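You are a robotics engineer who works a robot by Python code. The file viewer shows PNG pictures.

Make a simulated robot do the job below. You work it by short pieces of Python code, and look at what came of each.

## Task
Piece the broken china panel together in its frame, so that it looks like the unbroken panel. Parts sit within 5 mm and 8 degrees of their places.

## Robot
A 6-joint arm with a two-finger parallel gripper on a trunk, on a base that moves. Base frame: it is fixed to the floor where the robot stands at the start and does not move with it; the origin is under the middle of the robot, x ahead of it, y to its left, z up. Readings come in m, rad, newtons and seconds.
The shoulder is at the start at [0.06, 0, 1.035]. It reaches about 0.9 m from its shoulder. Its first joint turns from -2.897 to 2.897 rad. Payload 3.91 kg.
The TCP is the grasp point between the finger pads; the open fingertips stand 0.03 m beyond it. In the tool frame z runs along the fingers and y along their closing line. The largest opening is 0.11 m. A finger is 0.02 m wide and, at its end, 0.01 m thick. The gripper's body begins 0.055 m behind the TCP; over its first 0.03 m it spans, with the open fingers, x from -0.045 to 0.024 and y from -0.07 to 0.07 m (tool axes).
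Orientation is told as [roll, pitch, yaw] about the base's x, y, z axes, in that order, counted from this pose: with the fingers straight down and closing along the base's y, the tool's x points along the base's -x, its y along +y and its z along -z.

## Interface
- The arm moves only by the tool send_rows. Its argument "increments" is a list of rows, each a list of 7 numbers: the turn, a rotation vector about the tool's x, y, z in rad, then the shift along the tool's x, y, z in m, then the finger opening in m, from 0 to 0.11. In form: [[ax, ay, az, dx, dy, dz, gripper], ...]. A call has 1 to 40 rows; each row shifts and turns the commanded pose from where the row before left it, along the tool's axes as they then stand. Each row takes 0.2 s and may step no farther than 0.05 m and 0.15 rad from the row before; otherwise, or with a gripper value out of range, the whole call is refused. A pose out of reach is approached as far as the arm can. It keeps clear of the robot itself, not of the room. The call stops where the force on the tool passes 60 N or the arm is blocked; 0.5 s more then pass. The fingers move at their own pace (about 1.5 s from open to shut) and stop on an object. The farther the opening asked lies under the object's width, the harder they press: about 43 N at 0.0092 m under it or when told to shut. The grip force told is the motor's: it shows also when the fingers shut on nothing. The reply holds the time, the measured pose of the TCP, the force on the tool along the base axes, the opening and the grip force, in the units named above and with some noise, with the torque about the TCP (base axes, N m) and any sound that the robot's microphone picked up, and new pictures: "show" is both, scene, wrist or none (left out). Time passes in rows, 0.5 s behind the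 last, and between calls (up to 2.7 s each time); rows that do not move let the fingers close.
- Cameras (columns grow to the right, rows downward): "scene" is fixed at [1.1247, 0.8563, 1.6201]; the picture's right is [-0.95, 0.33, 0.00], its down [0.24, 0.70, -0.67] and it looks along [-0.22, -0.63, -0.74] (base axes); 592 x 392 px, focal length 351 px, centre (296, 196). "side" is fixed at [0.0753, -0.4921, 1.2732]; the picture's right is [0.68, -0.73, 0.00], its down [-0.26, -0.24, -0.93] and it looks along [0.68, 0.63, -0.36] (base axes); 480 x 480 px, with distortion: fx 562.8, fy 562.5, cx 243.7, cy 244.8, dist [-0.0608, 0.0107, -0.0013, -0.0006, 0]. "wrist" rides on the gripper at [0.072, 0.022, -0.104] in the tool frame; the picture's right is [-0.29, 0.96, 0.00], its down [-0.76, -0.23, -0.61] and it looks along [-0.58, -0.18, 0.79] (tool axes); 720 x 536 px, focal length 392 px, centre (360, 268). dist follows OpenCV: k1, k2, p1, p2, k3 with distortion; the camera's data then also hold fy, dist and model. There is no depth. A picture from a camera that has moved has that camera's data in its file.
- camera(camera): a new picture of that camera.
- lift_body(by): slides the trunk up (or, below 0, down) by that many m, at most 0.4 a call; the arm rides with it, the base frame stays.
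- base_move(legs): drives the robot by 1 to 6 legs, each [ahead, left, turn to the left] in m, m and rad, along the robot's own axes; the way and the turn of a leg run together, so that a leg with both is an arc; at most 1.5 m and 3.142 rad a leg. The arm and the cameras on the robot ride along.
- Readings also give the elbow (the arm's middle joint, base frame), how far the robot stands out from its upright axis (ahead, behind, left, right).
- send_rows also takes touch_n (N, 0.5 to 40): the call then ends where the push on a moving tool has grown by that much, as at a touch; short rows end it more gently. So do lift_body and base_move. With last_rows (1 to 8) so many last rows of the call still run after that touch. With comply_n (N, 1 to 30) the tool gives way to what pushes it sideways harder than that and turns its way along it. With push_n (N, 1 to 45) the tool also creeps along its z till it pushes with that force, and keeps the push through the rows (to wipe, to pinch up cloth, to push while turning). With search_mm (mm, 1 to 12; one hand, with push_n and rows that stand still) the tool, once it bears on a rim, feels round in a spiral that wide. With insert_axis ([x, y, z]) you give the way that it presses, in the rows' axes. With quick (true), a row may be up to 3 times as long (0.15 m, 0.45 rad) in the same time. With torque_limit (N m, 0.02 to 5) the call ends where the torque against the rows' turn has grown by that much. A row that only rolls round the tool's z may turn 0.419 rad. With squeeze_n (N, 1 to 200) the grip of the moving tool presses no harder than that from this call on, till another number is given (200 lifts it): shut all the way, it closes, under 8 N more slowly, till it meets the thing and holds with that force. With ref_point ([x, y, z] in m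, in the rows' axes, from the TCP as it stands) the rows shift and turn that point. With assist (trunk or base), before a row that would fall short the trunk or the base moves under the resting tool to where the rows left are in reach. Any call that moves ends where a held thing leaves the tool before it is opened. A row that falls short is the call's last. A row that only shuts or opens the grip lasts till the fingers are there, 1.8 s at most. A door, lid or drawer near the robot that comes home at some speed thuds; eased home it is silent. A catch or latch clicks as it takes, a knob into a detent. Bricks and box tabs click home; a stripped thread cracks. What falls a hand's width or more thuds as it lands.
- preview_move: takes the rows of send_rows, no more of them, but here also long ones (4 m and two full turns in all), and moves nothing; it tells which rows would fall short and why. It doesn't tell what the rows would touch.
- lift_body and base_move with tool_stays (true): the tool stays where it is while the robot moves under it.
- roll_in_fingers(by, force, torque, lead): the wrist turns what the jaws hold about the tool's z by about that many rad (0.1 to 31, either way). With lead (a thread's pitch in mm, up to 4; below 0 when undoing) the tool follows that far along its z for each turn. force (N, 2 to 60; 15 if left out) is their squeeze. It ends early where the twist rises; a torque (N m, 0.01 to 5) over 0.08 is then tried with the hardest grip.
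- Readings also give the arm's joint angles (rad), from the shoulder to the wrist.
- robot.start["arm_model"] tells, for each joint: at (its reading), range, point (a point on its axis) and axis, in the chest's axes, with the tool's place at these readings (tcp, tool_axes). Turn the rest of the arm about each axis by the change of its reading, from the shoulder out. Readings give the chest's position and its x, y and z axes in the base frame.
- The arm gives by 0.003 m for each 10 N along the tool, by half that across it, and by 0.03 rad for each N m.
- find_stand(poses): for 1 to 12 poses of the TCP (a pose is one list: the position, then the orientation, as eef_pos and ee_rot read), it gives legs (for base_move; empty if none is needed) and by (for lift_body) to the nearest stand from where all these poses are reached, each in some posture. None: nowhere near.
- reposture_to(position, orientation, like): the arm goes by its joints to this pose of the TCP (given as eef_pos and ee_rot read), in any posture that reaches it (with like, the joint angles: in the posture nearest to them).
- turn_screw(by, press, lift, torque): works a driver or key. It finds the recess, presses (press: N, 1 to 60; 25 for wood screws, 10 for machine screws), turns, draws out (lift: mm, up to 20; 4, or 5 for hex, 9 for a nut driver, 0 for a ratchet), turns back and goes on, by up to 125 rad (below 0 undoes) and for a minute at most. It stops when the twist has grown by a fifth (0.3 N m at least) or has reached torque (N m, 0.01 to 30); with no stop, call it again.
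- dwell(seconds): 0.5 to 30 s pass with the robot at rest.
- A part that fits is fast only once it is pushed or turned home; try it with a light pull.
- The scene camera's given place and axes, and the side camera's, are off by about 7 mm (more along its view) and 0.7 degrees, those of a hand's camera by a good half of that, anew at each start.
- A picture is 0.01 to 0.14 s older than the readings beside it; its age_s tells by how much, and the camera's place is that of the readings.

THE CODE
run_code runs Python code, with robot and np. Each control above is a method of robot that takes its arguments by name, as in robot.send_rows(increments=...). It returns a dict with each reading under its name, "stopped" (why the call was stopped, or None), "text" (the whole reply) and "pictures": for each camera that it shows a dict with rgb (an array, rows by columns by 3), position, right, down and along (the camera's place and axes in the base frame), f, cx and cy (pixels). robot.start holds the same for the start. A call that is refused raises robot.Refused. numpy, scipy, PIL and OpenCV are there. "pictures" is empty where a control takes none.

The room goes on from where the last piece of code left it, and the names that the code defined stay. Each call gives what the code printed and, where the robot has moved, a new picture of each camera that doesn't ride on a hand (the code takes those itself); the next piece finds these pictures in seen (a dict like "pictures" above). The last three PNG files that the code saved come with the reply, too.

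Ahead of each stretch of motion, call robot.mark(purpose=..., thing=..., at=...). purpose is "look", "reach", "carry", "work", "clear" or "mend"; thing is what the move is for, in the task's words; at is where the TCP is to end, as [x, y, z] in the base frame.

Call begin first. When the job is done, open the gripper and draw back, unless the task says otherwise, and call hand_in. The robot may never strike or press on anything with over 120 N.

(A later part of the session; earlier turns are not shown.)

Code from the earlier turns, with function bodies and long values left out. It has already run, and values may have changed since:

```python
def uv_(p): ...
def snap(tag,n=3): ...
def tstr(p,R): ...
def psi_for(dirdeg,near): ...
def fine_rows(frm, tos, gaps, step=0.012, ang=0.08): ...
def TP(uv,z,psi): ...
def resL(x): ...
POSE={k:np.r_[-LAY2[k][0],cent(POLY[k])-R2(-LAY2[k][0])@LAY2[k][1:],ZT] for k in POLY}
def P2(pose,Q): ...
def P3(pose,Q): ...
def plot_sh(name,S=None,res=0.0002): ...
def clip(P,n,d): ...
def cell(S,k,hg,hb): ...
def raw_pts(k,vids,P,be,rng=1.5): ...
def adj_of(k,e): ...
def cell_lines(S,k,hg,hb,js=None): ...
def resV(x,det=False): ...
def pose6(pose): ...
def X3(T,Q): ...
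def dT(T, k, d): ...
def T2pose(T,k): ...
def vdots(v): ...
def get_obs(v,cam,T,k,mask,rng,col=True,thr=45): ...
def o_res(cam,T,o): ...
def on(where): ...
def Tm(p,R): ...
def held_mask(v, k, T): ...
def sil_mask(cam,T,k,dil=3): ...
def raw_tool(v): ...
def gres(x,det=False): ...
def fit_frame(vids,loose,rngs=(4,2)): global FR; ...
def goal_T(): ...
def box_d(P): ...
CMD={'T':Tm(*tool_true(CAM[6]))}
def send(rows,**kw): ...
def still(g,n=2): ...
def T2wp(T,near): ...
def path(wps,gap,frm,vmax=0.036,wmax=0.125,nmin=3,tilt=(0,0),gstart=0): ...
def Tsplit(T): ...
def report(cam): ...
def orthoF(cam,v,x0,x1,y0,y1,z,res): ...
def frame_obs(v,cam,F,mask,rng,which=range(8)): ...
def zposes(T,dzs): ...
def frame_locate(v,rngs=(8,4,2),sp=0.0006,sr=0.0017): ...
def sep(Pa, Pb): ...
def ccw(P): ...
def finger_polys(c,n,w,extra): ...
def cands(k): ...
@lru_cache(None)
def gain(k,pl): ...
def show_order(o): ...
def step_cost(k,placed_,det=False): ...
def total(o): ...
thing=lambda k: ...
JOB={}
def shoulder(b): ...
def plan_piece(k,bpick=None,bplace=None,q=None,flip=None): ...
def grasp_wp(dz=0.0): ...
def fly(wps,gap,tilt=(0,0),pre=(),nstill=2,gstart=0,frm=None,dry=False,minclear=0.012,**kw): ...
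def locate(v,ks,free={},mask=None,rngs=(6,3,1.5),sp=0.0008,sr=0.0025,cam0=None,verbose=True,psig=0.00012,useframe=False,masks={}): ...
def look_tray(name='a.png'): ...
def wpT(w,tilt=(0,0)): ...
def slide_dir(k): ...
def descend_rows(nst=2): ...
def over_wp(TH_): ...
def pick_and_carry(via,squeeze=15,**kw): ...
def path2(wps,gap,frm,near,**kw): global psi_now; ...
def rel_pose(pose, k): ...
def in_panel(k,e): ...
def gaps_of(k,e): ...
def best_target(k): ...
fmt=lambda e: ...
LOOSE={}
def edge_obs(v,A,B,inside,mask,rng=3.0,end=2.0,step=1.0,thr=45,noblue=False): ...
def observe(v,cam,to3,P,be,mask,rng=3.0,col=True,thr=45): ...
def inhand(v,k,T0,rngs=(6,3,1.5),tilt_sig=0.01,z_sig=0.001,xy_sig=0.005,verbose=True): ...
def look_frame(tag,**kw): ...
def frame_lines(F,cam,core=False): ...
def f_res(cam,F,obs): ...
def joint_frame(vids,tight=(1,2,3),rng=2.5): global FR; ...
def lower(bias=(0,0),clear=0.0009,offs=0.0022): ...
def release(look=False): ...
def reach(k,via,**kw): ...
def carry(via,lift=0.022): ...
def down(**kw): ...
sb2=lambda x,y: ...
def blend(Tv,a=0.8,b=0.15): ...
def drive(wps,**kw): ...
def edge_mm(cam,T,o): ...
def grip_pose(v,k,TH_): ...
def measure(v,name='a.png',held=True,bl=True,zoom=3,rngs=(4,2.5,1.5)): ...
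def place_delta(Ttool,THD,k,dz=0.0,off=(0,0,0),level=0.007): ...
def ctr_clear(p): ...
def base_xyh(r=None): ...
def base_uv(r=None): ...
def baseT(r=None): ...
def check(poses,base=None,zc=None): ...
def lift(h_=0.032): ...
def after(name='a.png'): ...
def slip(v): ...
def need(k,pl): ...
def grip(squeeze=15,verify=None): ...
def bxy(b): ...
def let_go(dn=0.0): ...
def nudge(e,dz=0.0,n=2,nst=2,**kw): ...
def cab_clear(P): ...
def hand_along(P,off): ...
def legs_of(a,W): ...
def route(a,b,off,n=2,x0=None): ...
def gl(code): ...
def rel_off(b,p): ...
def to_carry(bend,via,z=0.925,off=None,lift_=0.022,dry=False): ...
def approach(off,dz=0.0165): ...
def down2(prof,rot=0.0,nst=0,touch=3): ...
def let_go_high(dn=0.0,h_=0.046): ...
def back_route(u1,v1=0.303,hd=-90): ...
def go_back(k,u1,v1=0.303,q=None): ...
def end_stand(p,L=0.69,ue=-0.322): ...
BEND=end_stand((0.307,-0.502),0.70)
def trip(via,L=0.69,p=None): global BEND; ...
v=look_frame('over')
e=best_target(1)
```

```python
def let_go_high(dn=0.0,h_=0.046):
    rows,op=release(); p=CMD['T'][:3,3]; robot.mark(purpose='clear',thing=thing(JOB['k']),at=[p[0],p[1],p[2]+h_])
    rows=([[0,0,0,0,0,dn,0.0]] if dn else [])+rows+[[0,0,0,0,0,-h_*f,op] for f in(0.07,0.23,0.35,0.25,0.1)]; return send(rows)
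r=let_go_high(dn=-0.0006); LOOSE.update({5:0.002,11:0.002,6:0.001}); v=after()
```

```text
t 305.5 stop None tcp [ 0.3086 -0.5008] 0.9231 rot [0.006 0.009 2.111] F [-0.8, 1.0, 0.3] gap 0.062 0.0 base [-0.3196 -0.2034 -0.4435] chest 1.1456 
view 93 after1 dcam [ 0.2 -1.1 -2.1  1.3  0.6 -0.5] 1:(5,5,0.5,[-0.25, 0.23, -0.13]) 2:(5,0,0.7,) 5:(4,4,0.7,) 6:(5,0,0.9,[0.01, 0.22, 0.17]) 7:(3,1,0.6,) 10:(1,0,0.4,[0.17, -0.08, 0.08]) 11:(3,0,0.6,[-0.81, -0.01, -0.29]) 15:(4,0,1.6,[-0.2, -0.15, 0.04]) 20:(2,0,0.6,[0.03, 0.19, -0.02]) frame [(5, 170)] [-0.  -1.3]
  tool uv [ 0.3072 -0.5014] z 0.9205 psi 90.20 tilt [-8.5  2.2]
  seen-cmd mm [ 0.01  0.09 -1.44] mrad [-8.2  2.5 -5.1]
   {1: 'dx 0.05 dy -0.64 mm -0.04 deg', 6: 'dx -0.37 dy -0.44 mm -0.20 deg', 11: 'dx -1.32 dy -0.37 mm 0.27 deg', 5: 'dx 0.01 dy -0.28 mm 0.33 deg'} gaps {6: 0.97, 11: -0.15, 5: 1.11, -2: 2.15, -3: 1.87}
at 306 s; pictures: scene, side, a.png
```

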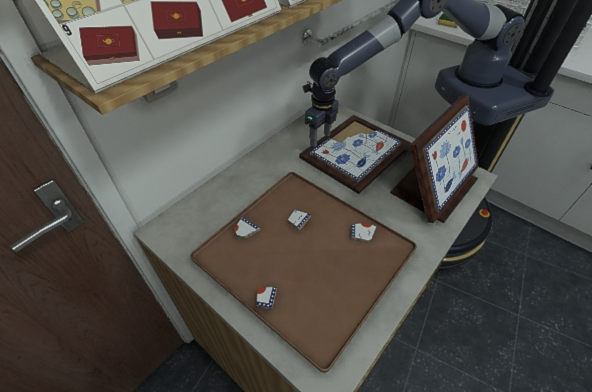

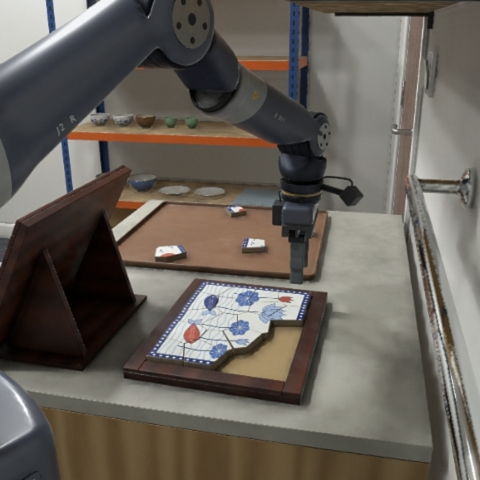

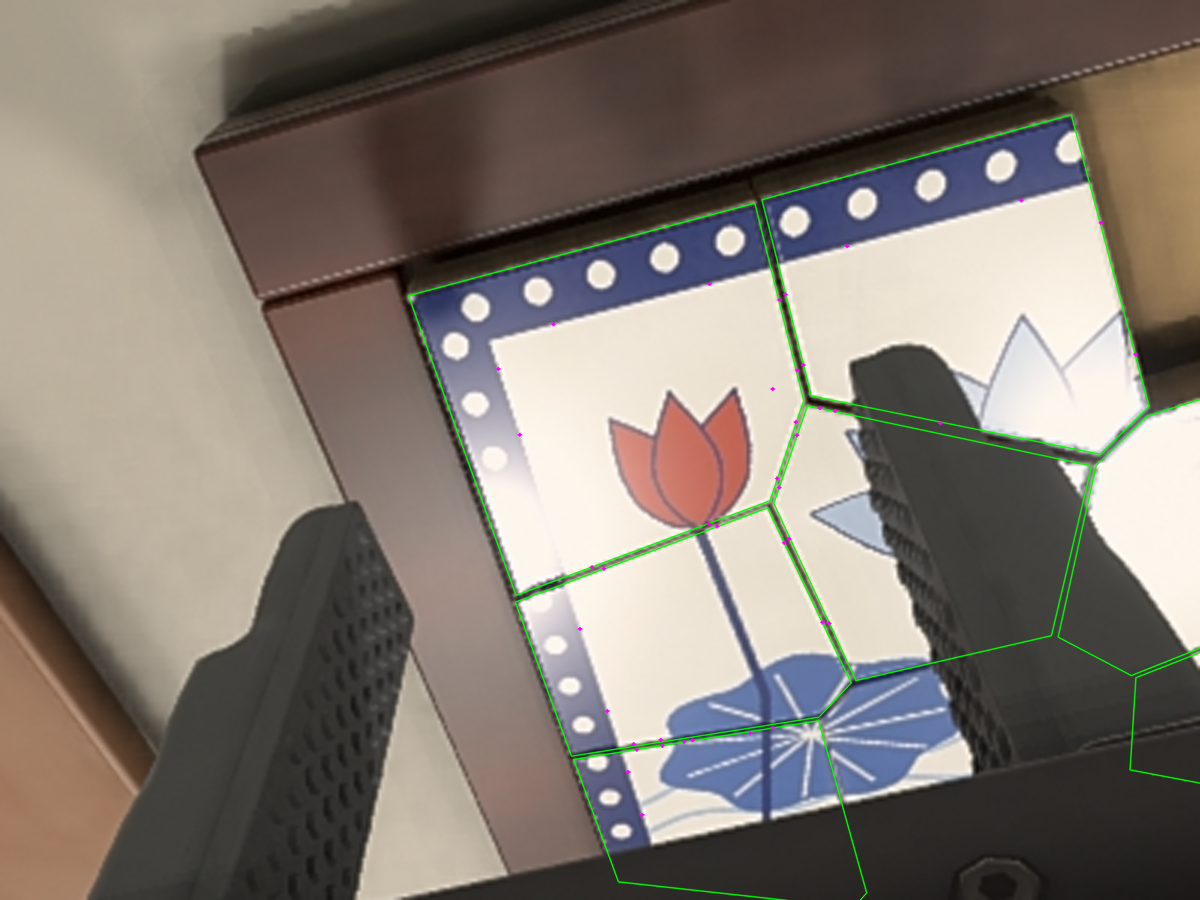

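```python
r=go_back(16,0.36,0.300)
BEND=end_stand((0.196,-0.494),0.695); print(BEND,np.degrees(BEND[2])); plan_piece(16,bplace=BEND)
```

```text
base 1.070 hand 0.471 turn 65 cab 0.022 umin -0.325 hand v -0.501..-0.345 u min 0.133
[(np.float64(-0.253), np.float64(0.23), np.float64(-56.162)), (np.float64(0.36), np.float64(0.3), np.float64(-90.0))]
legs [[-0.235, 0.376, -0.537], [0.113, 0.616, -0.591]] clear to top edge 0.007 umin -0.325
  easel clearance hand 0.065 arm 0.078
t 311.4 stop None tcp [ 0.3578 -0.3916] 0.9228 rot [0.007 0.004 0.982] F [0.2, -1.0, 0.3] gap 0.062 0.0 base [ 0.3586  0.3019 -1.5709] chest 1.1454 
  read-cmd [-0.7  0.2  2.1]
[-0.322      -0.03064161 -0.72977603] -41.813086632448815
16 w1-3(5) w 46.4 DROP pick [ 0.579 -0.369] reach 0.650 place [ 0.196 -0.494] reach 0.635 
  opts [[381.0, 0.0, -171.0, 1.0, 101.0, -42.0], [322.0, 180.0, 9.0, -179.0, -79.0, 138.0]]
at 311 s; pictures: scene, side
```

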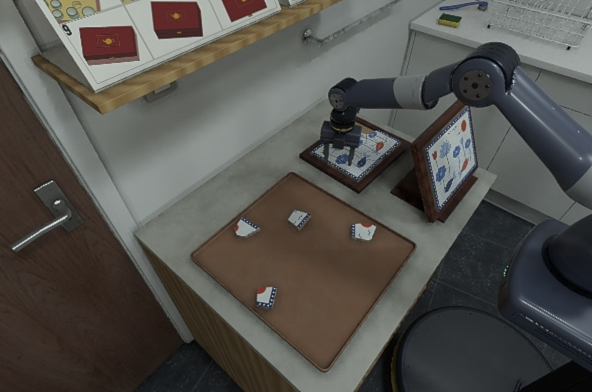

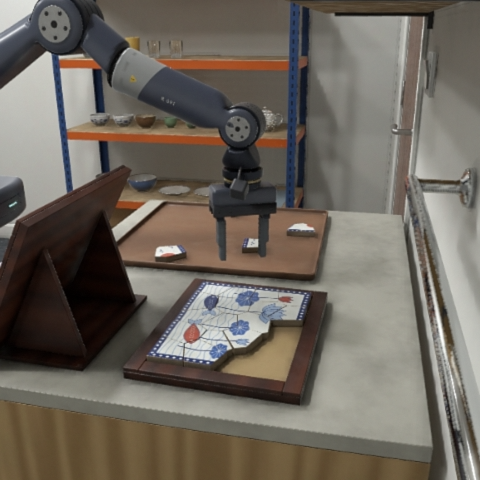

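```python
r=reach(16,via=[(0.50,-0.376,0.91,0.65)],bplace=BEND,flip=1); v=look_tray()
```

```text
16 w1-3(5) w 46.4 DROP pick [ 0.579 -0.369] reach 0.650 place [ 0.196 -0.494] reach 0.635 
  opts [[381.0, 0.0, -171.0, 1.0, 101.0, -42.0], [322.0, 180.0, 9.0, -179.0, -79.0, 138.0]]
  check: ik err 0.0000 hand 0.100 arm 0.094 elbow 0.60 q7 1.98
t 313.9 stop None tcp [ 0.5807 -0.369 ] 0.8783 rot [0.007 0.008 0.69 ] F [-0.9, -0.1, 0.1] gap 0.059 0.1 base [ 0.3589  0.3035 -1.5706] chest 1.1445 
view 94 pre16 dcam [-0.2 -0.3 -0.7  3.2 -2.  -0.2] 16:(4,5,0.7,) frame [] []
  tool uv [ 0.5799 -0.3699] z 0.8778 psi 8.74 tilt [3.2 8. ]
  seen-cmd mm [ 0.94 -0.45 -1.54] mrad [ 3.2  8.  -4.4]
at 314 s; pictures: scene, side, a.png
```

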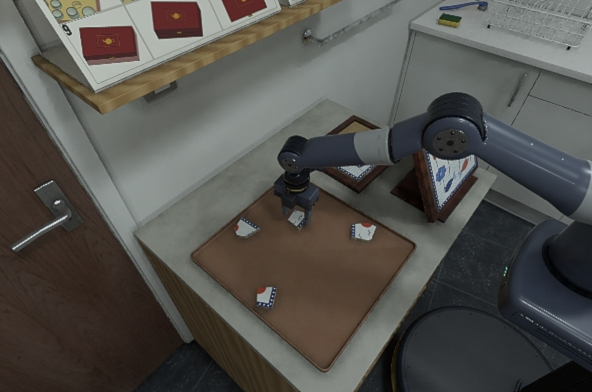

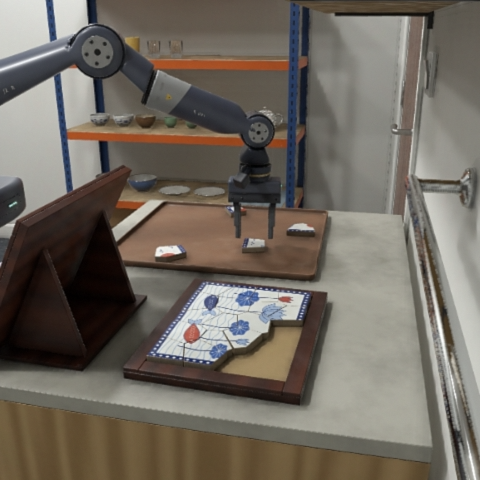

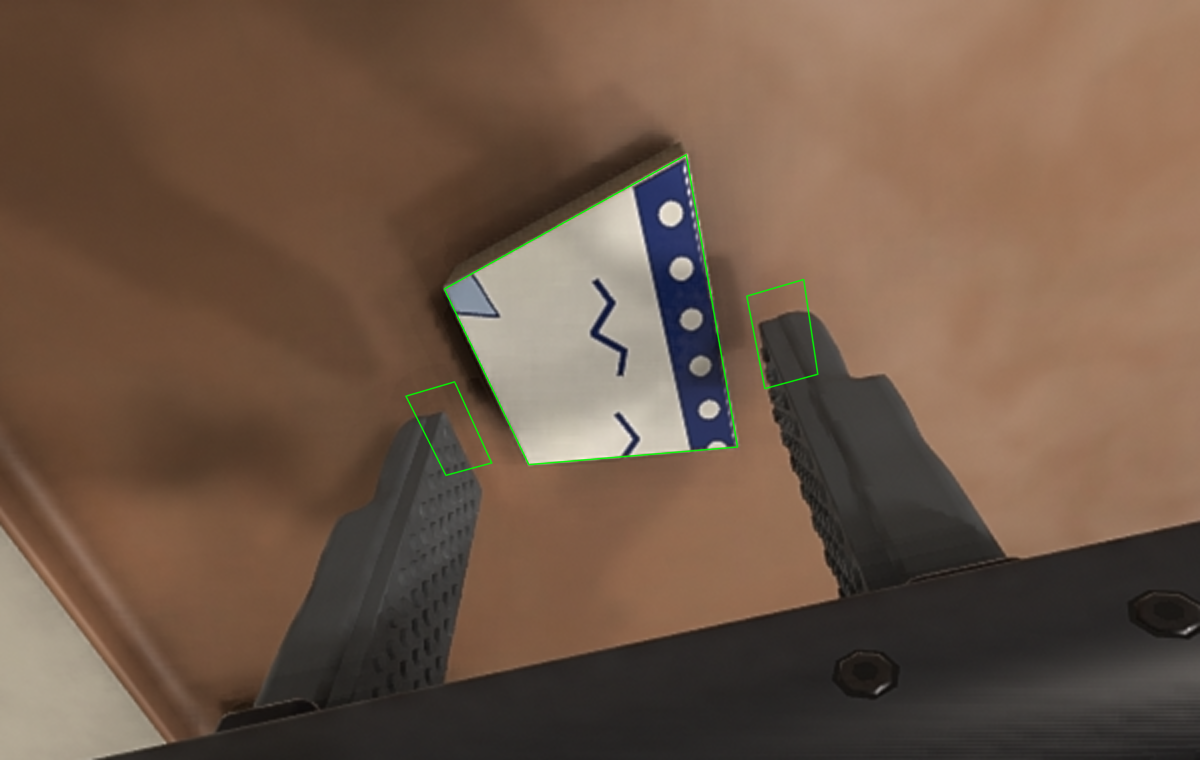

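```python
grip()
```

```text
t 315.1 stop None tcp [ 0.578  -0.3694] 0.8629 rot [0.003 0.004 0.689] F [-0.2, -0.4, -0.6] gap 0.059 0.1 base [ 0.3589  0.3035 -1.5707] chest 1.1445 
  height error -0.85 mm
t 317.0 stop None tcp [ 0.5792 -0.3694] 0.8651 rot [-0.002  0.005  0.687] F [-0.9, 0.4, 0.2] gap 0.0461 13.1 base [ 0.3589  0.3035 -1.5707] chest 1.1445 
view 96 grip16 dcam [ 0.  -0.  -1.   2.2 -0.3 -0. ] 16:(4,4,1.0,[-0.36, 0.14, -0.02]) frame [] []
  tool uv [ 0.5793 -0.3686] z 0.8632 psi 8.71 tilt [-1.6  2.4]
  in hand: centre [ 8.06  1.32 25.83] normal [2.8 0.3] moved on closing [0.24 0.77] -0.11 edges [(0, '', [0.02, -0.03]), (1, '', [0.04, -0.0]), (2, '', [0.01, -0.07]), (3, '', [-0.1, -0.05])]
  seen-cmd mm [ 0.35  0.82 -0.87] mrad [-1.6  2.4 -6.2]
  depth 4.17
at 317 s; pictures: scene, side, b.png
```

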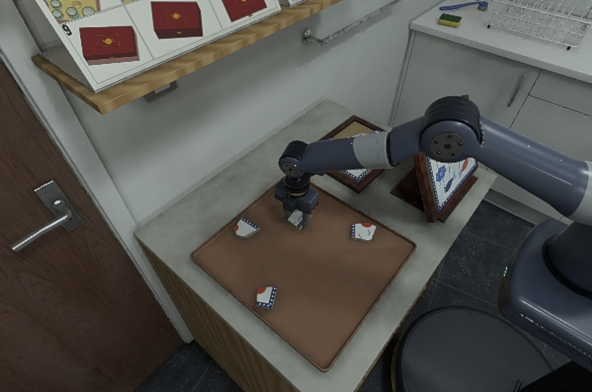

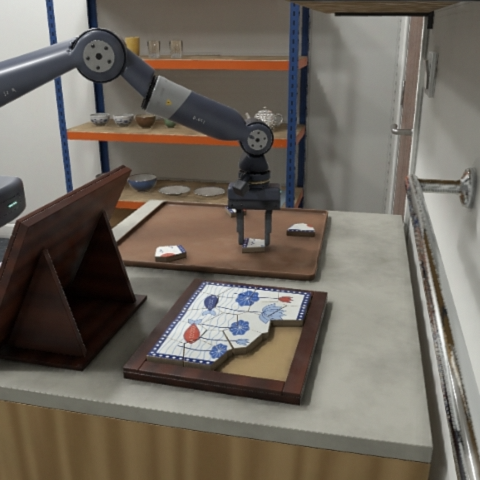

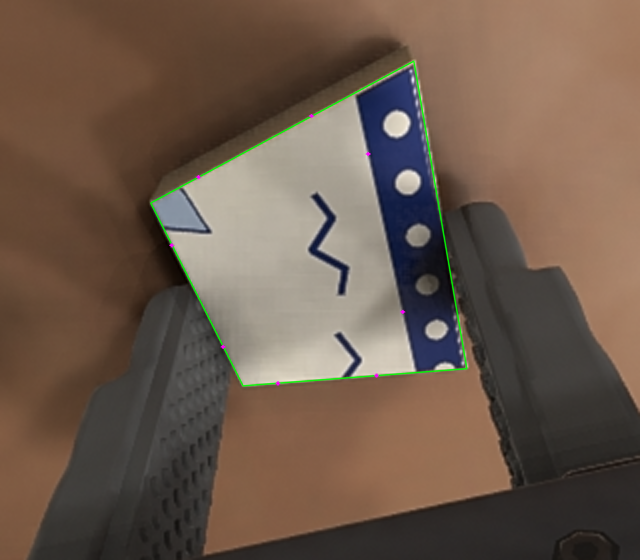

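```python
r=trip([(0.54,-0.375,0.91,0.3)],L=0.695)
r=approach((*(0.0025*slide_dir(16)),0)); v=look_frame('over'); slip(v)
e=best_target(16); print(fmt(e),{j:round(float(g)*1e3,2) for j,g in gaps_of(16,e).items()},slide_dir(16))
for j in (15,2,11,5): print(j,fmt(rel_pose(POSE[j],j)))
```

```text
off [ 0.695 -0.   ] carry at [ 0.359 -0.392] psi 9 -> -228
  check: ik err 0.0000 hand 0.110 arm 0.090 elbow 0.59 q7 2.40
t 324.5 stop None tcp [ 0.3605 -0.3913] 0.9223 rot [ 0.007 -0.008  2.847] F [0.0, 0.1, -1.1] gap 0.0461 12.6 base [ 0.359   0.3035 -1.5707] chest 1.1445 
base 0.897 hand 0.432 turn 48 cab 0.021 umin -0.322 hand v -0.496..-0.360 u min 0.095
[(np.float64(-0.248), np.float64(0.238), np.float64(-60.484)), (np.float64(-0.322), np.float64(-0.03), np.float64(-42.03))]
  slip px 0.20 (match 0.84)
legs [[-0.092, -0.61, 0.515], [0.163, -0.226, 0.322]] clear to top edge 0.008 umin -0.322
  easel clearance hand 0.072 arm 0.080
t 329.8 stop None tcp [ 0.1935 -0.4936] 0.922 rot [ 2.000e-03 -5.000e-03 -2.599e+00] F [0.0, 0.2, -1.0] gap 0.0461 12.6 base [-0.3219 -0.0296 -0.7342] chest 1.1451 
  read-cmd [-1.3  1.3  2. ]
  in-hand shift 0.15 px edges 4 res 0.7 
view 98 high16 dcam [ 1.  -0.3  0.6 -0.8  1.8  0.7] 2:(3,0,0.5,) 3:(4,1,1.1,[0.07, -0.26, -0.22]) 4:(7,4,0.8,) 5:(4,1,1.1,[-0.03, 0.2, 0.09]) 7:(1,0,0.5,) 10:(4,0,0.8,) 11:(3,0,0.3,[-0.55, -0.07, -0.08]) 12:(6,0,0.7,) 14:(3,0,1.3,[-0.2, 0.02, 0.05]) 15:(4,0,1.0,[0.01, -0.18, -0.02]) 18:(4,5,0.5,[-0.42, -0.01, 0.03]) 19:(5,2,1.1,) 20:(6,0,1.4,[0.24, 0.01, 0.09]) frame [(7, 47)] [-0.3 -0.3]
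  tool uv [ 0.1943 -0.4943] z 0.9223 psi -179.63 tilt [-4.3  5. ]
  seen-cmd mm [ 0.66 -0.17  0.91] mrad [-4.3  5.   1.3]
  piece dx 1.65 dy 0.54 mm 0.04 deg height 52.15 tilt [7.6 5.5] tip over tops 48.03 gaps {5: 2.94, 15: 1.97, -2: 0.97}
  slip px 0.06 (match 0.99)
  check: ik err 0.0000 hand 0.200 arm 0.147 elbow 0.71 q7 2.40
t 331.3 stop None tcp [ 0.1935 -0.4965] 0.8864 rot [ 2.000e-03 -5.000e-03 -2.599e+00] F [-0.4, 0.2, -1.3] gap 0.0461 12.4 base [-0.3219 -0.0295 -0.7344] chest 1.1451 
  in-hand shift 0.25 px edges 5 res 0.7 
view 99 over16 dcam [ 1.2  0.3 -0.2 -1.3  2.9  0.5] 2:(3,0,0.2,) 3:(1,0,0.6,) 4:(7,4,0.8,) 5:(5,1,0.8,) 10:(4,0,0.7,) 11:(3,0,0.3,[-0.55, -0.09, -0.06]) 12:(5,0,0.8,[0.17, 0.07, 0.06]) 14:(2,0,0.5,[-0.35, 0.06, 0.1]) 15:(6,0,1.2,) 18:(2,1,0.8,[-0.58, -0.0, -0.01]) 19:(5,0,1.2,) 20:(6,0,0.9,[0.22, -0.05, 0.12]) frame [] []
  tool uv [ 0.1944 -0.4958] z 0.8861 psi -179.62 tilt [-4.6  5.8]
  seen-cmd mm [ 0.15  0.03 -0.45] mrad [-5.2  7.1  0.7]
  piece dx 1.55 dy 2.03 mm 0.04 deg height 15.97 tilt [8.4 5.8] tip over tops 11.85 gaps {5: 3.25, 15: 3.51, -2: -0.53}
  slip px 0.05 (match 0.99)
dx -0.01 dy -0.11 mm -0.16 deg {5: 1.15, 15: 1.44, -2: 1.55} [0.57357644 0.81915204]
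15 dx -1.07 dy -0.65 mm 0.47 deg
2 dx -1.26 dy 0.64 mm 0.61 deg
11 dx -1.32 dy -0.37 mm 0.27 deg
5 dx -0.12 dy -0.45 mm 0.50 deg
at 331 s; pictures: scene, side, a.png
```

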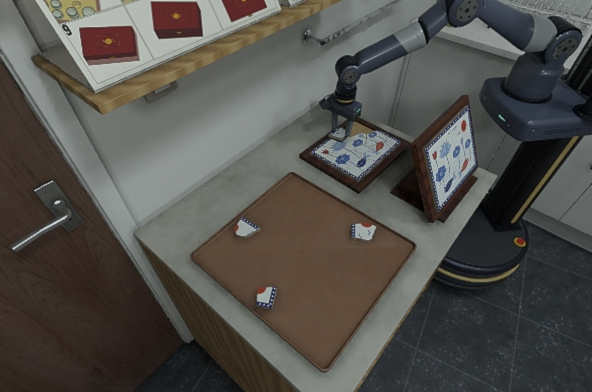

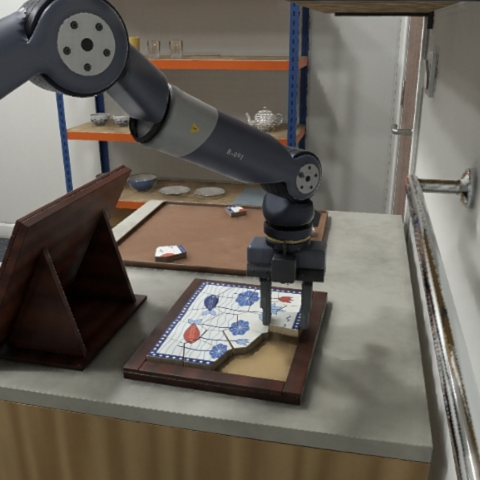

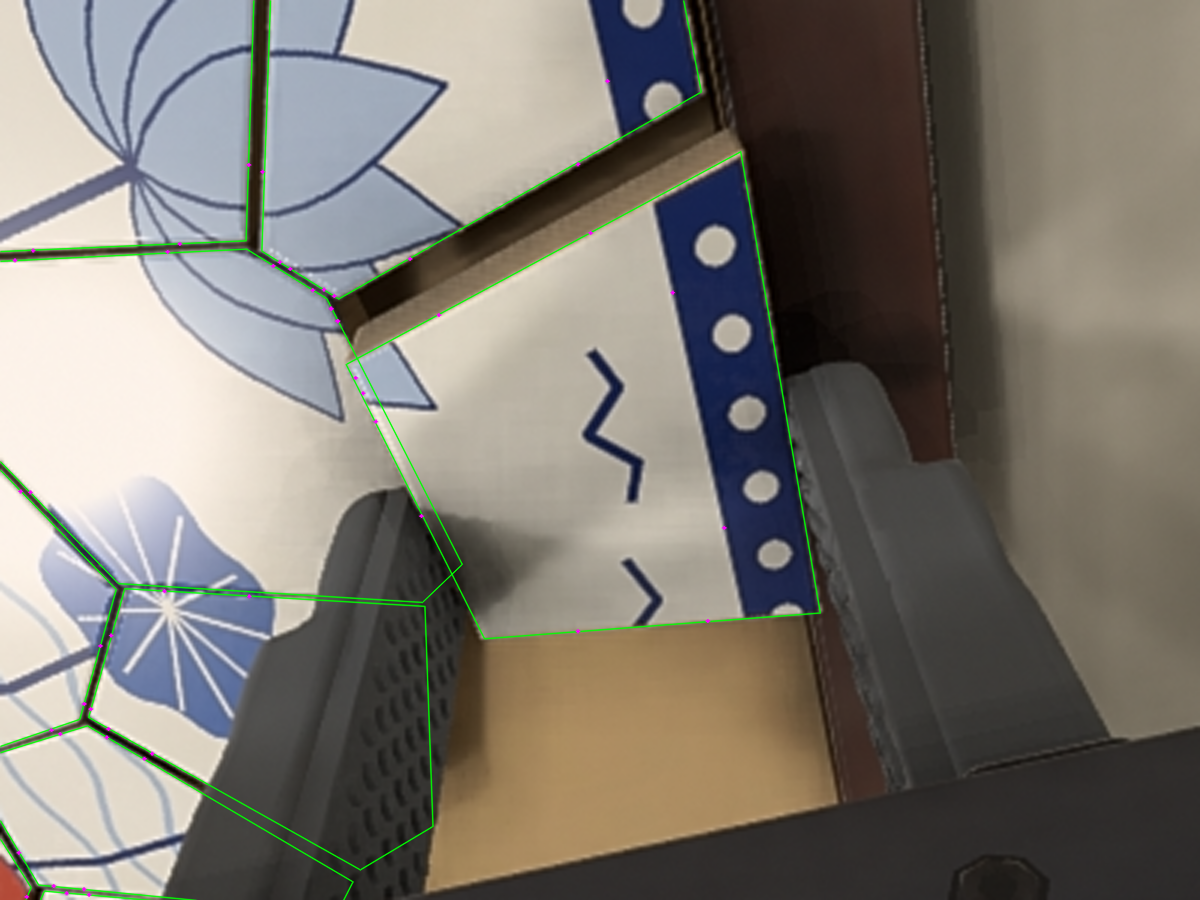

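```python
r=down2([(13.5,1.3,1.7),(11.5,1.2,1.6),(9.5,1.0,1.3),(8.3,0.4,0.5),(7.5,-0.1,-0.2),(6.8,-0.2,-0.35),(6.1,-0.2,-0.35),(5.65,-0.2,-0.35)],rot=0.1,nst=2)
```

```text
t 333.5 stop None tcp [ 0.1955 -0.4934] 0.8766 rot [ 2.0e-03  8.0e-03 -2.6e+00] F [0.4, 0.4, -1.3] gap 0.0461 11.9 base [-0.322  -0.0296 -0.7344] chest 1.1451 
  in-hand shift 0.17 px edges 4 res 0.7 
view 100 down16 dcam [ 1.  -0.5 -0.7 -0.4  2.9  1.2] 2:(4,0,0.1,) 4:(5,4,0.7,[-0.16, 0.09, -0.04]) 5:(4,2,0.8,[0.1, 0.01, -0.16]) 6:(2,0,0.2,[0.12, -0.0, -0.17]) 10:(4,0,0.7,) 11:(5,0,0.7,[-0.56, -0.12, -0.03]) 12:(5,0,0.4,) 15:(4,0,1.4,) 19:(4,0,0.4,) 20:(6,0,0.9,) frame [] []
  tool uv [ 0.1958 -0.4942] z 0.8757 psi -179.65 tilt [ 1.6 -4.5]
  seen-cmd mm [-0.24 -0.69 -0.16] mrad [-3.9  4.1 -0.9]
  piece dx -0.08 dy 0.37 mm 0.01 deg height 5.61 tilt [-1.9 -0.5] tip over tops 1.40 gaps {5: 1.5, 15: 1.93, -2: 1.14}
  slip px 0.05 (match 0.99)
{5: 'dx -0.21 dy -0.42 mm 0.19 deg', 15: 'dx -1.08 dy -0.60 mm 0.48 deg'}
at 334 s; pictures: scene, side, a.png
```

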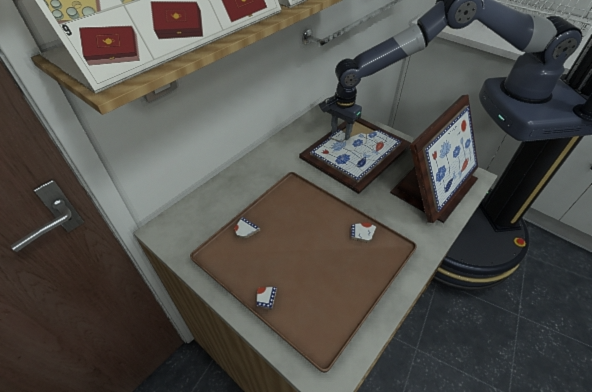

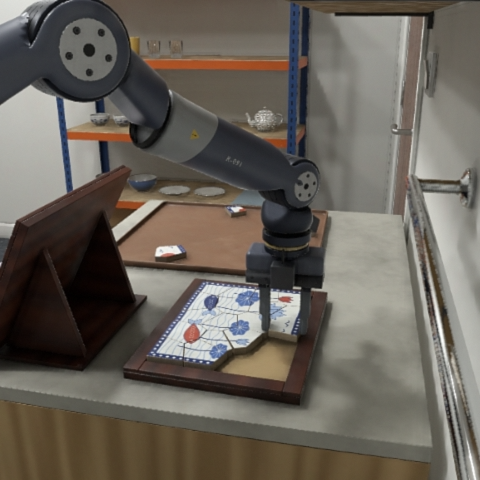

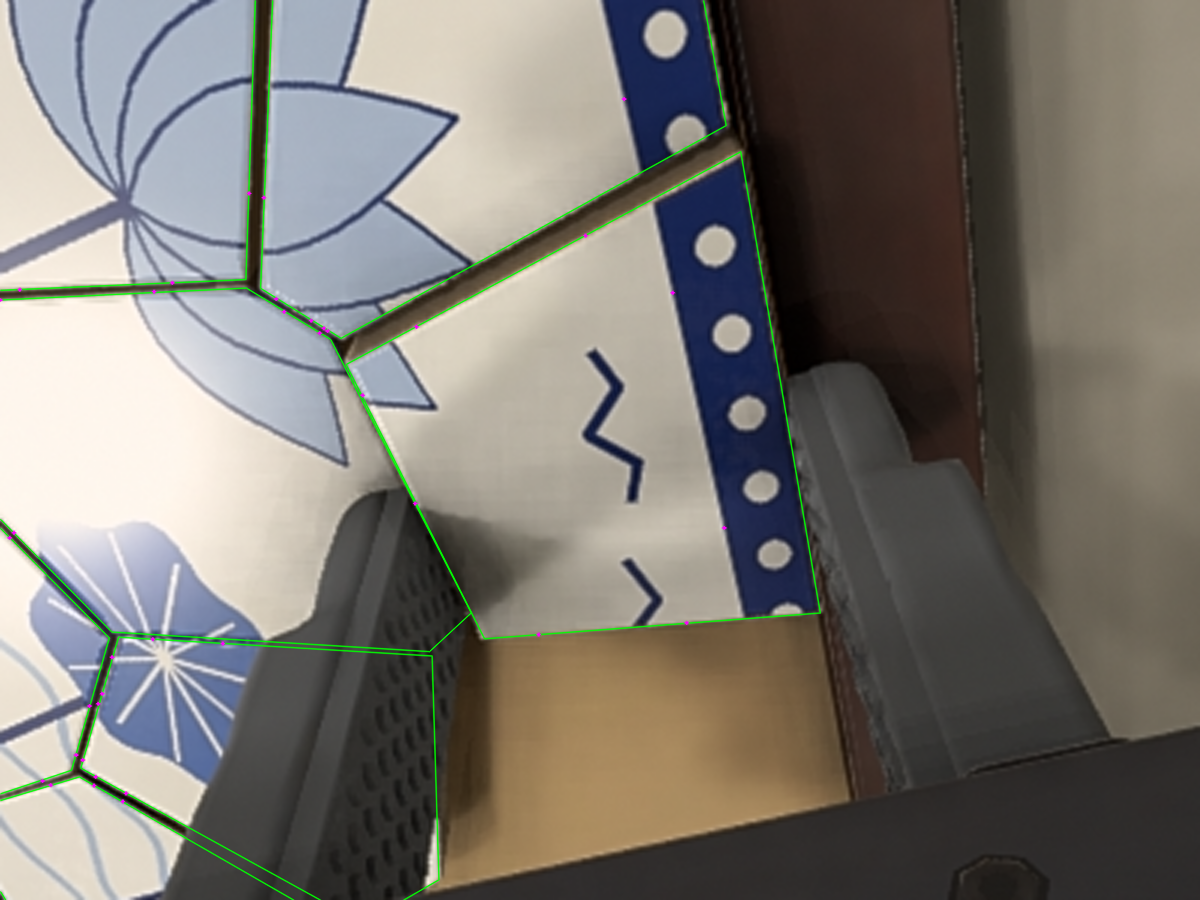

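```python
r=let_go_high(); LOOSE.update({5:0.001,11:0.001,15:0.002,2:0.001}); v=after()
for u1 in (0.1,0.2,0.28):
    b=np.array([u1,0.303,-np.pi/2]); plan_piece(8,bpick=b,bplace=end_stand((0.154,-0.479),0.695))
    c_=P2(POSE[8],JOB['q']['c']); check([Tsplit(wpT((*c_,0.863,ps))) for ps in (-200,-160,-120,-80,-42)][-1:],base=bxy(b))
```

```text
t 335.5 stop None tcp [ 0.1944 -0.4927] 0.9223 rot [ 2.0e-03  8.0e-03 -2.6e+00] F [0.1, 0.3, 0.4] gap 0.052 0.1 base [-0.322  -0.0295 -0.7344] chest 1.1451 
view 101 after16 dcam [ 1.4 -0.5 -1.2 -1.   3.   1.5] 2:(4,0,0.4,) 3:(4,1,1.1,[0.07, -0.21, -0.16]) 4:(7,4,0.8,) 5:(4,1,0.7,) 7:(1,0,0.7,) 10:(4,0,0.7,[0.15, -0.1, -0.03]) 11:(3,0,0.2,) 12:(6,0,0.4,) 14:(2,0,0.3,[-0.15, 0.09, 0.15]) 15:(5,0,0.8,) 16:(4,5,0.7,[0.19, 0.38, -0.02]) 18:(2,4,0.7,[-0.38, -0.06, 0.02]) 19:(5,2,1.1,) 20:(6,0,1.5,) frame [(7, 43)] [-0.5  0.1]
  tool uv [ 0.1951 -0.4941] z 0.9217 psi -179.64 tilt [ 1.  -3.8]
  seen-cmd mm [-0.28 -0.06  0.02] mrad [-4.   4.2 -0.5]
   {16: 'dx -0.42 dy 0.13 mm -0.03 deg', 5: 'dx -0.23 dy -0.49 mm 0.40 deg', 15: 'dx -1.17 dy -0.60 mm 0.34 deg'} gaps {5: 1.03, 15: 1.78, -2: 1.38}
8 e3-v0 w 58.0 DROP pick [ 0.488 -0.2  ] reach 0.589 place [ 0.154 -0.479] reach 0.635 
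  opts [[1432.0, 0.0, -222.0, 102.0, 173.0, -149.0], [198.0, 180.0, -42.0, -78.0, -7.0, 31.0]]
  check: ik err 0.0977 hand 0.073 arm 0.068 elbow 0.98 q7 3.00
8 e3-v0 w 58.0 DROP pick [ 0.488 -0.2  ] reach 0.529 place [ 0.154 -0.479] reach 0.635 
  opts [[416.0, 0.0, -222.0, 102.0, 165.0, -149.0], [214.0, 180.0, -42.0, -78.0, -15.0, 31.0]]
  check: ik err 0.0695 hand 0.073 arm 0.088 elbow 1.31 q7 3.00
8 e3-v0 w 58.0 DROP pick [ 0.488 -0.2  ] reach 0.490 place [ 0.154 -0.479] reach 0.635 
  opts [[400.0, 0.0, -222.0, 102.0, 157.0, -149.0], [230.0, 180.0, -42.0, -78.0, -23.0, 31.0]]
  check: ik err 0.0500 hand 0.073 arm 0.106 elbow 1.47 q7 3.00
at 336 s; pictures: scene, side, a.png
```

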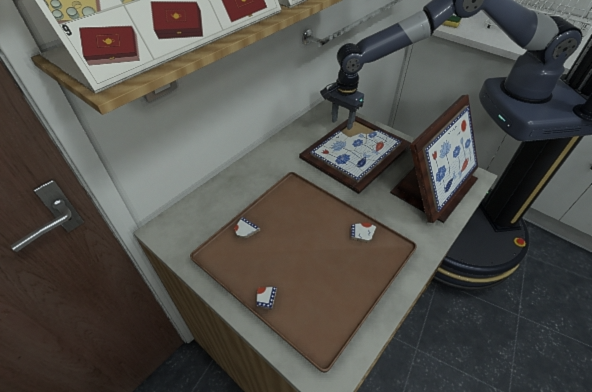

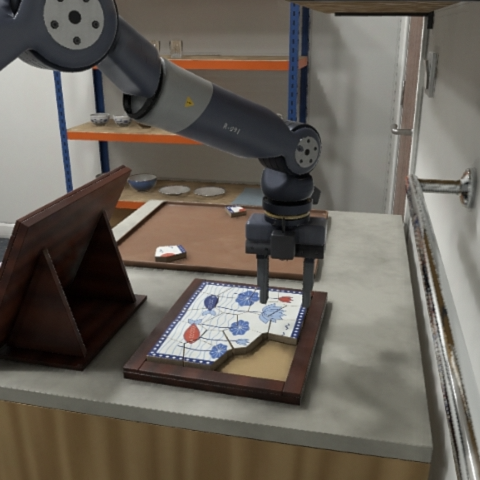

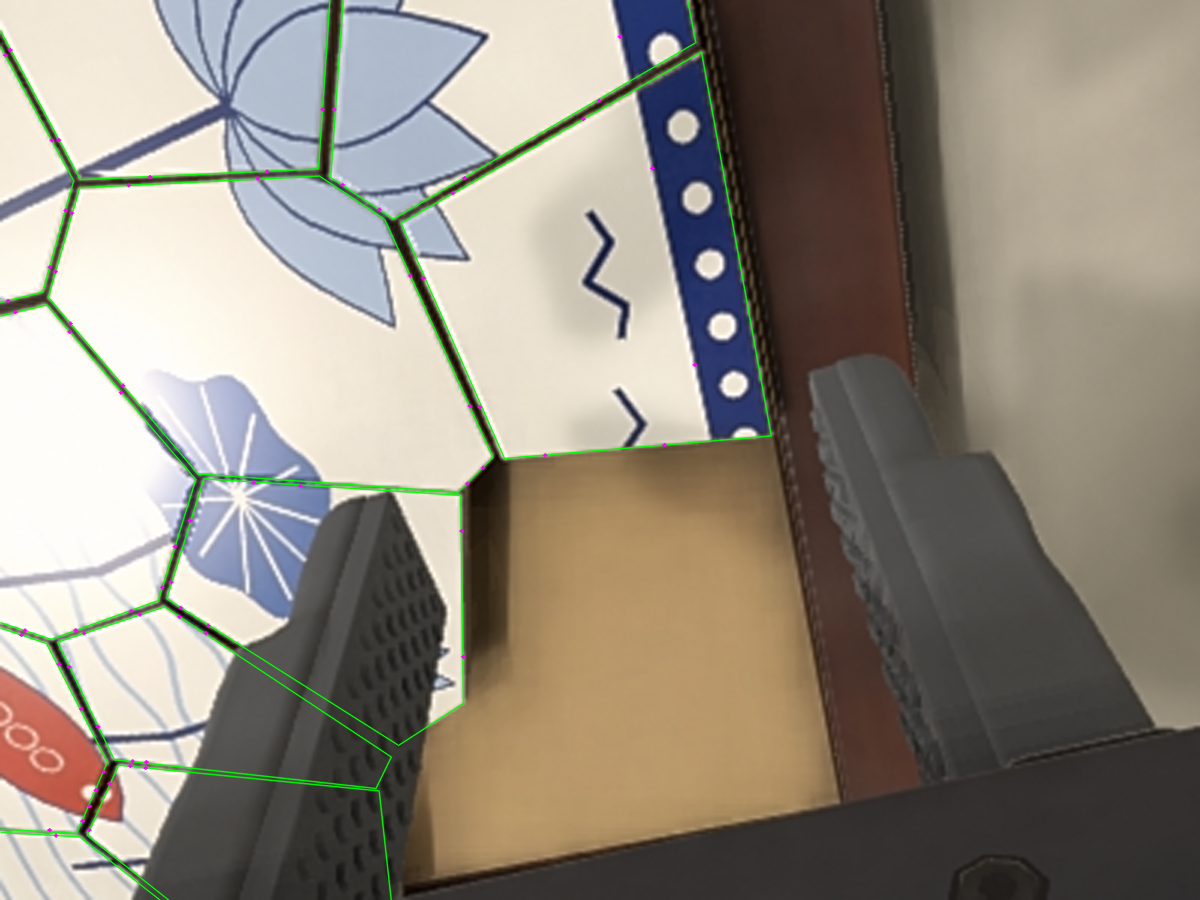

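```python
r=go_back(8,0.16,0.305)
BEND=end_stand((0.154,-0.479),0.695); print(BEND,np.degrees(BEND[2]))
r=reach(8,via=[(0.38,-0.375,0.92,0.6),(0.475,-0.29,0.90,0.88)],bplace=BEND,flip=1); v=look_tray()
```

```text
base 0.693 hand 0.200 turn 48 cab 0.021 umin -0.322 hand v -0.494..-0.352 u min 0.136
[(np.float64(-0.266), np.float64(0.215), np.float64(-54.826)), (np.float64(0.16), np.float64(0.305), np.float64(-90.0))]
legs [[-0.146, 0.204, -0.222], [0.044, 0.44, -0.614]] clear to top edge 0.008 umin -0.322
  easel clearance hand 0.059 arm 0.084
t 339.9 stop None tcp [ 0.1653 -0.3876] 0.9238 rot [0.003 0.007 2.851] F [0.9, -0.2, -0.3] gap 0.052 0.1 base [ 0.1594  0.3051 -1.565 ] chest 1.1436 
  read-cmd [-1.2  2.2  2.1]
[-0.322       0.02740794 -0.81634074] -46.772879058082964
8 e3-v0 w 58.0 DROP pick [ 0.488 -0.2  ] reach 0.554 place [ 0.154 -0.479] reach 0.635 
  opts [[1423.0, 0.0, -222.0, 102.0, 168.0, -149.0], [207.0, 180.0, -42.0, -78.0, -12.0, 31.0]]
  check: ik err 0.0000 hand 0.073 arm 0.068 elbow 0.54 q7 2.36
t 346.1 stop None tcp [ 0.4893 -0.1997] 0.8773 rot [-0.005  0.004 -0.199] F [-0.2, 0.2, -0.7] gap 0.0711 0.0 base [ 0.1579  0.3077 -1.5648] chest 1.1449 
view 102 pre8 dcam [-0.   0.1  0.4  1.2  0.7 -0. ] 8:(7,4,0.5,) frame [] []
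  tool uv [ 0.4891 -0.1995] z 0.8772 psi -42.13 tilt [-2.8  6.4]
  seen-cmd mm [ 0.65  0.76 -2.22] mrad [-2.8  6.4 -4.2]
at 346 s; pictures: scene, side, a.png
```

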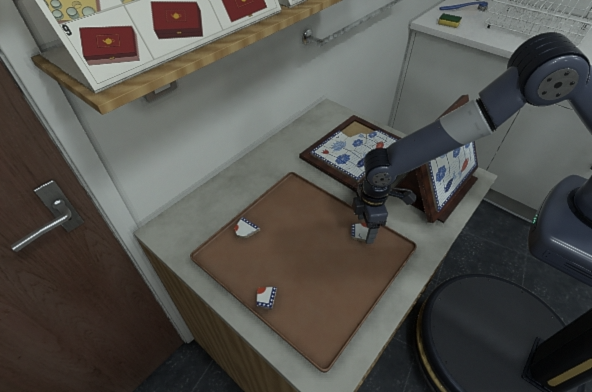

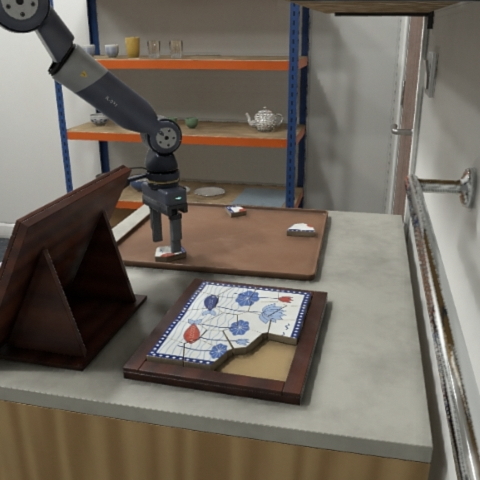

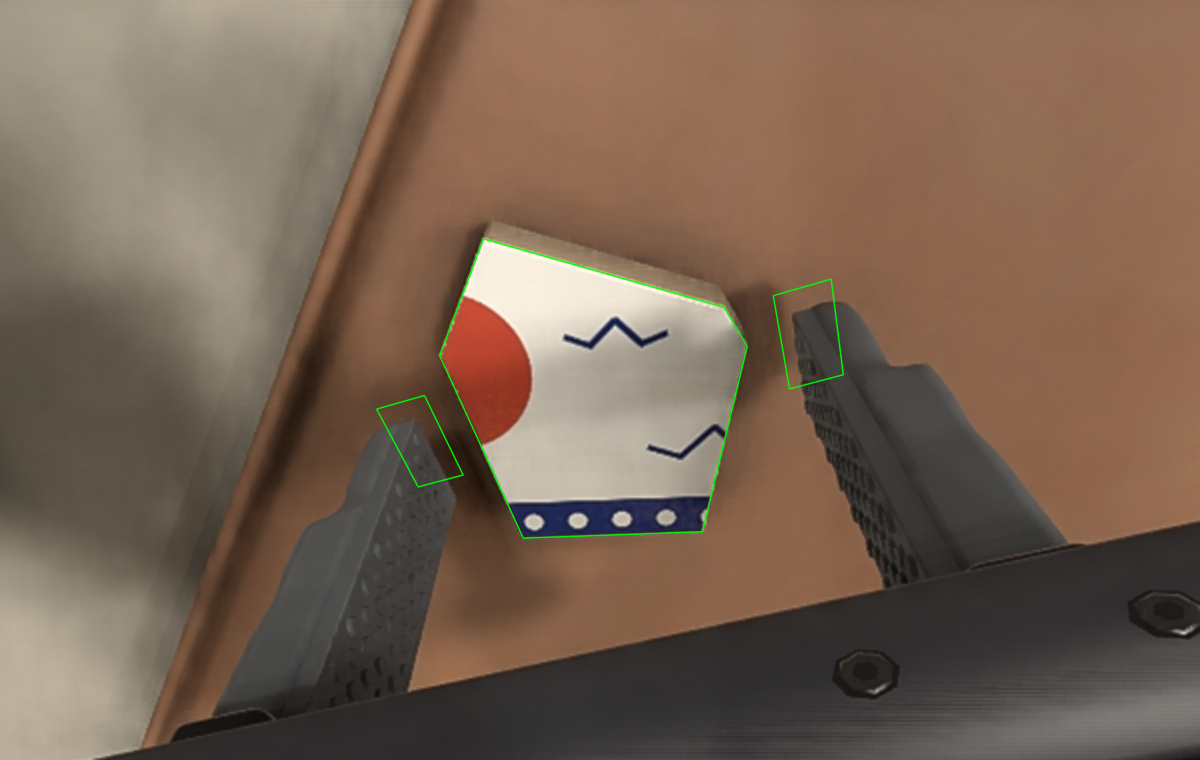

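```python
grip()
```

```text
t 347.3 stop None tcp [ 0.4897 -0.1995] 0.8644 rot [-0.003  0.004 -0.201] F [-0.3, -0.5, -0.7] gap 0.0711 0.0 base [ 0.158   0.3077 -1.5648] chest 1.1449 
  height error 0.32 mm
t 349.1 stop None tcp [ 0.4893 -0.1995] 0.8647 rot [-0.006  0.004 -0.192] F [-0.8, 0.7, 0.0] gap 0.0581 12.6 base [ 0.1579  0.3077 -1.5648] chest 1.1449 
view 104 grip8 dcam [ 0.  -0.  -0.5 -0.5 -0.7  0. ] 8:(6,4,0.5,) frame [] []
  tool uv [ 0.489  -0.2003] z 0.8638 psi -41.76 tilt [-4.4  4.6]
  in hand: centre [-4.64 -3.55 26.4 ] normal [ 3.6 -5.2] moved on closing [ 0.7 -0.6] 0.1 edges [(0, '', [-0.03, 0.2]), (1, '', [0.02, -0.06]), (2, '', [0.02, -0.02]), (3, '', [-0.07, 0.11]), (4, '', [-0.06, -0.04]), (5, '', [-0.03, 0.15])]
  seen-cmd mm [ 0.46 -0.03  0.39] mrad [-4.4  4.6  1.9]
  depth 3.60
at 349 s; pictures: scene, side, b.png
```

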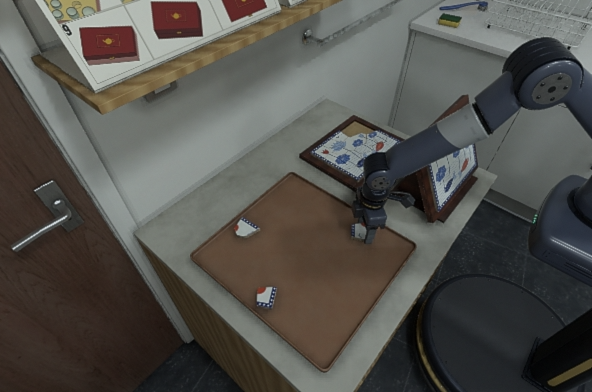

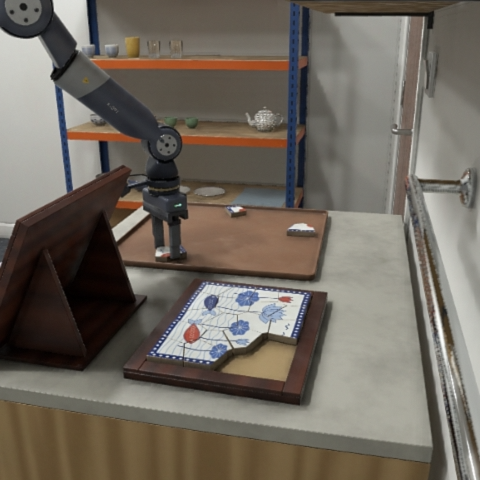

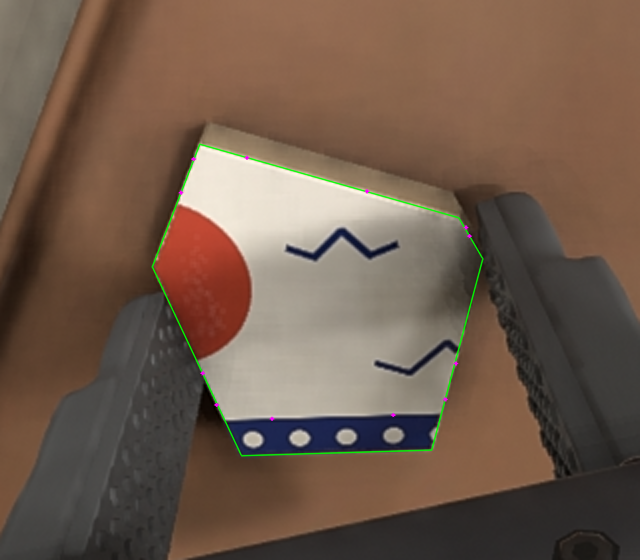

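```python
r=trip([(0.48,-0.29,0.905,0.15),(0.39,-0.375,0.918,0.4)],L=0.695)
r=approach((*(0.0025*slide_dir(8)),0)); v=look_frame('over'); slip(v)
e=best_target(8); print(fmt(e),{j:round(float(g)*1e3,2) for j,g in gaps_of(8,e).items()},slide_dir(8))
for j in (15,2,16,10,14): print(j,fmt(rel_pose(POSE[j],j)))
```

```text
off [ 0.695 -0.   ] carry at [ 0.162 -0.387] psi -42 -> -120
  check: ik err 0.0000 hand 0.068 arm 0.064 elbow 0.49 q7 0.53
t 352.8 stop None tcp [ 0.161 -0.387] 0.9225 rot [-5.000e-03 -1.000e-03 -1.565e+00] F [-0.2, 0.8, -1.7] gap 0.0577 12.4 base [ 0.1593  0.3066 -1.5648] chest 1.1448 
base 0.624 hand 0.165 turn 43 cab 0.022 umin -0.322 hand v -0.480..-0.358 u min 0.133
[(np.float64(-0.225), np.float64(0.237), np.float64(-58.851)), (np.float64(-0.322), np.float64(0.029), np.float64(-47.049))]
  slip px 0.11 (match 0.98)
legs [[-0.038, -0.393, 0.538], [0.108, -0.203, 0.206]] clear to top edge 0.008 umin -0.322
  easel clearance hand 0.047 arm 0.083
t 356.9 stop None tcp [ 0.1506 -0.481 ] 0.921 rot [-0.003 -0.001 -0.821] F [-0.2, 0.2, -0.2] gap 0.0577 12.8 base [-0.3187  0.0298 -0.8233] chest 1.1437 
  read-cmd [-0.7 -1.6  1. ]
  in-hand shift 0.30 px edges 7 res 0.5 
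view 106 high8 dcam [ 0.2 -0.3  0.2  2.2  0.5 -1.3] 1:(4,5,0.5,) 2:(4,0,0.2,) 5:(5,4,0.9,) 6:(2,0,0.3,[0.15, 0.21, 0.25]) 10:(3,0,1.0,) 11:(4,0,0.4,) 14:(1,0,0.1,) 15:(4,0,1.4,[-0.02, 0.23, 0.05]) 16:(3,0,0.5,[-0.37, 0.09, -0.06]) frame [(1, 257), (3, 180)] [ 1.3  1.5 -0.5 -1.6]
  tool uv [ 0.1508 -0.4814] z 0.9208 psi -77.88 tilt [-0.9  2.7]
  seen-cmd mm [-0.3  -0.71  0.13] mrad [-0.9  2.6 -1.7]
  piece dx 2.83 dy 3.34 mm -0.22 deg height 50.17 tilt [-3.7  0. ] tip over tops 46.56 gaps {15: 6.93, 2: 4.81, -2: -1.9, 16: 3.93}
  slip px 0.12 (match 0.99)
  check: ik err 0.0000 hand 0.166 arm 0.138 elbow 0.72 q7 0.53
t 358.1 stop None tcp [ 0.1508 -0.4789] 0.887 rot [-0.003 -0.001 -0.821] F [0.4, 0.3, -0.5] gap 0.0577 12.6 base [-0.3187  0.0299 -0.8233] chest 1.1437 
  in-hand shift 0.14 px edges 7 res 0.8 
view 107 over8 dcam [ 0.7 -0.7 -0.8  0.8 -0.7 -1.6] 1:(3,2,1.1,) 2:(6,0,0.9,[0.05, 0.06, 0.16]) 5:(5,3,0.8,[-0.14, -0.17, -0.05]) 10:(3,0,1.0,[0.16, -0.08, 0.13]) 11:(4,0,1.6,[-0.01, 0.01, -0.17]) 12:(2,0,0.2,) 14:(2,0,0.4,) 15:(8,0,0.8,[-0.18, -0.04, -0.08]) 16:(3,1,0.3,[-0.3, 0.02, -0.05]) frame [(1, 150), (3, 79)] [ 4.4  3.7  1.2 -0. ]
  tool uv [ 0.1512 -0.4799] z 0.8858 psi -77.88 tilt [-2.5  1.5]
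  seen-cmd mm [-0.32 -0.51 -1.34] mrad [-2.  -1.7 -3.9]
  piece dx 2.40 dy 1.86 mm -0.22 deg height 15.17 tilt [-4.9  1.6] tip over tops 11.55 gaps {15: 5.66, 2: 3.21, -2: -0.43, 16: 3.74}
  slip px 0.09 (match 0.99)
dx -0.28 dy 0.05 mm 0.59 deg {15: 2.45, 2: 1.01, -2: 1.29, 16: 1.15} [0.8660254 0.5      ]
15 dx -1.08 dy -0.86 mm 0.28 deg
2 dx -1.43 dy 0.67 mm 0.87 deg
16 dx -0.42 dy 0.13 mm -0.03 deg
10 dx -0.06 dy -0.05 mm -1.07 deg
14 dx -0.24 dy 0.66 mm -0.51 deg
at 358 s; pictures: scene, side, a.png
```

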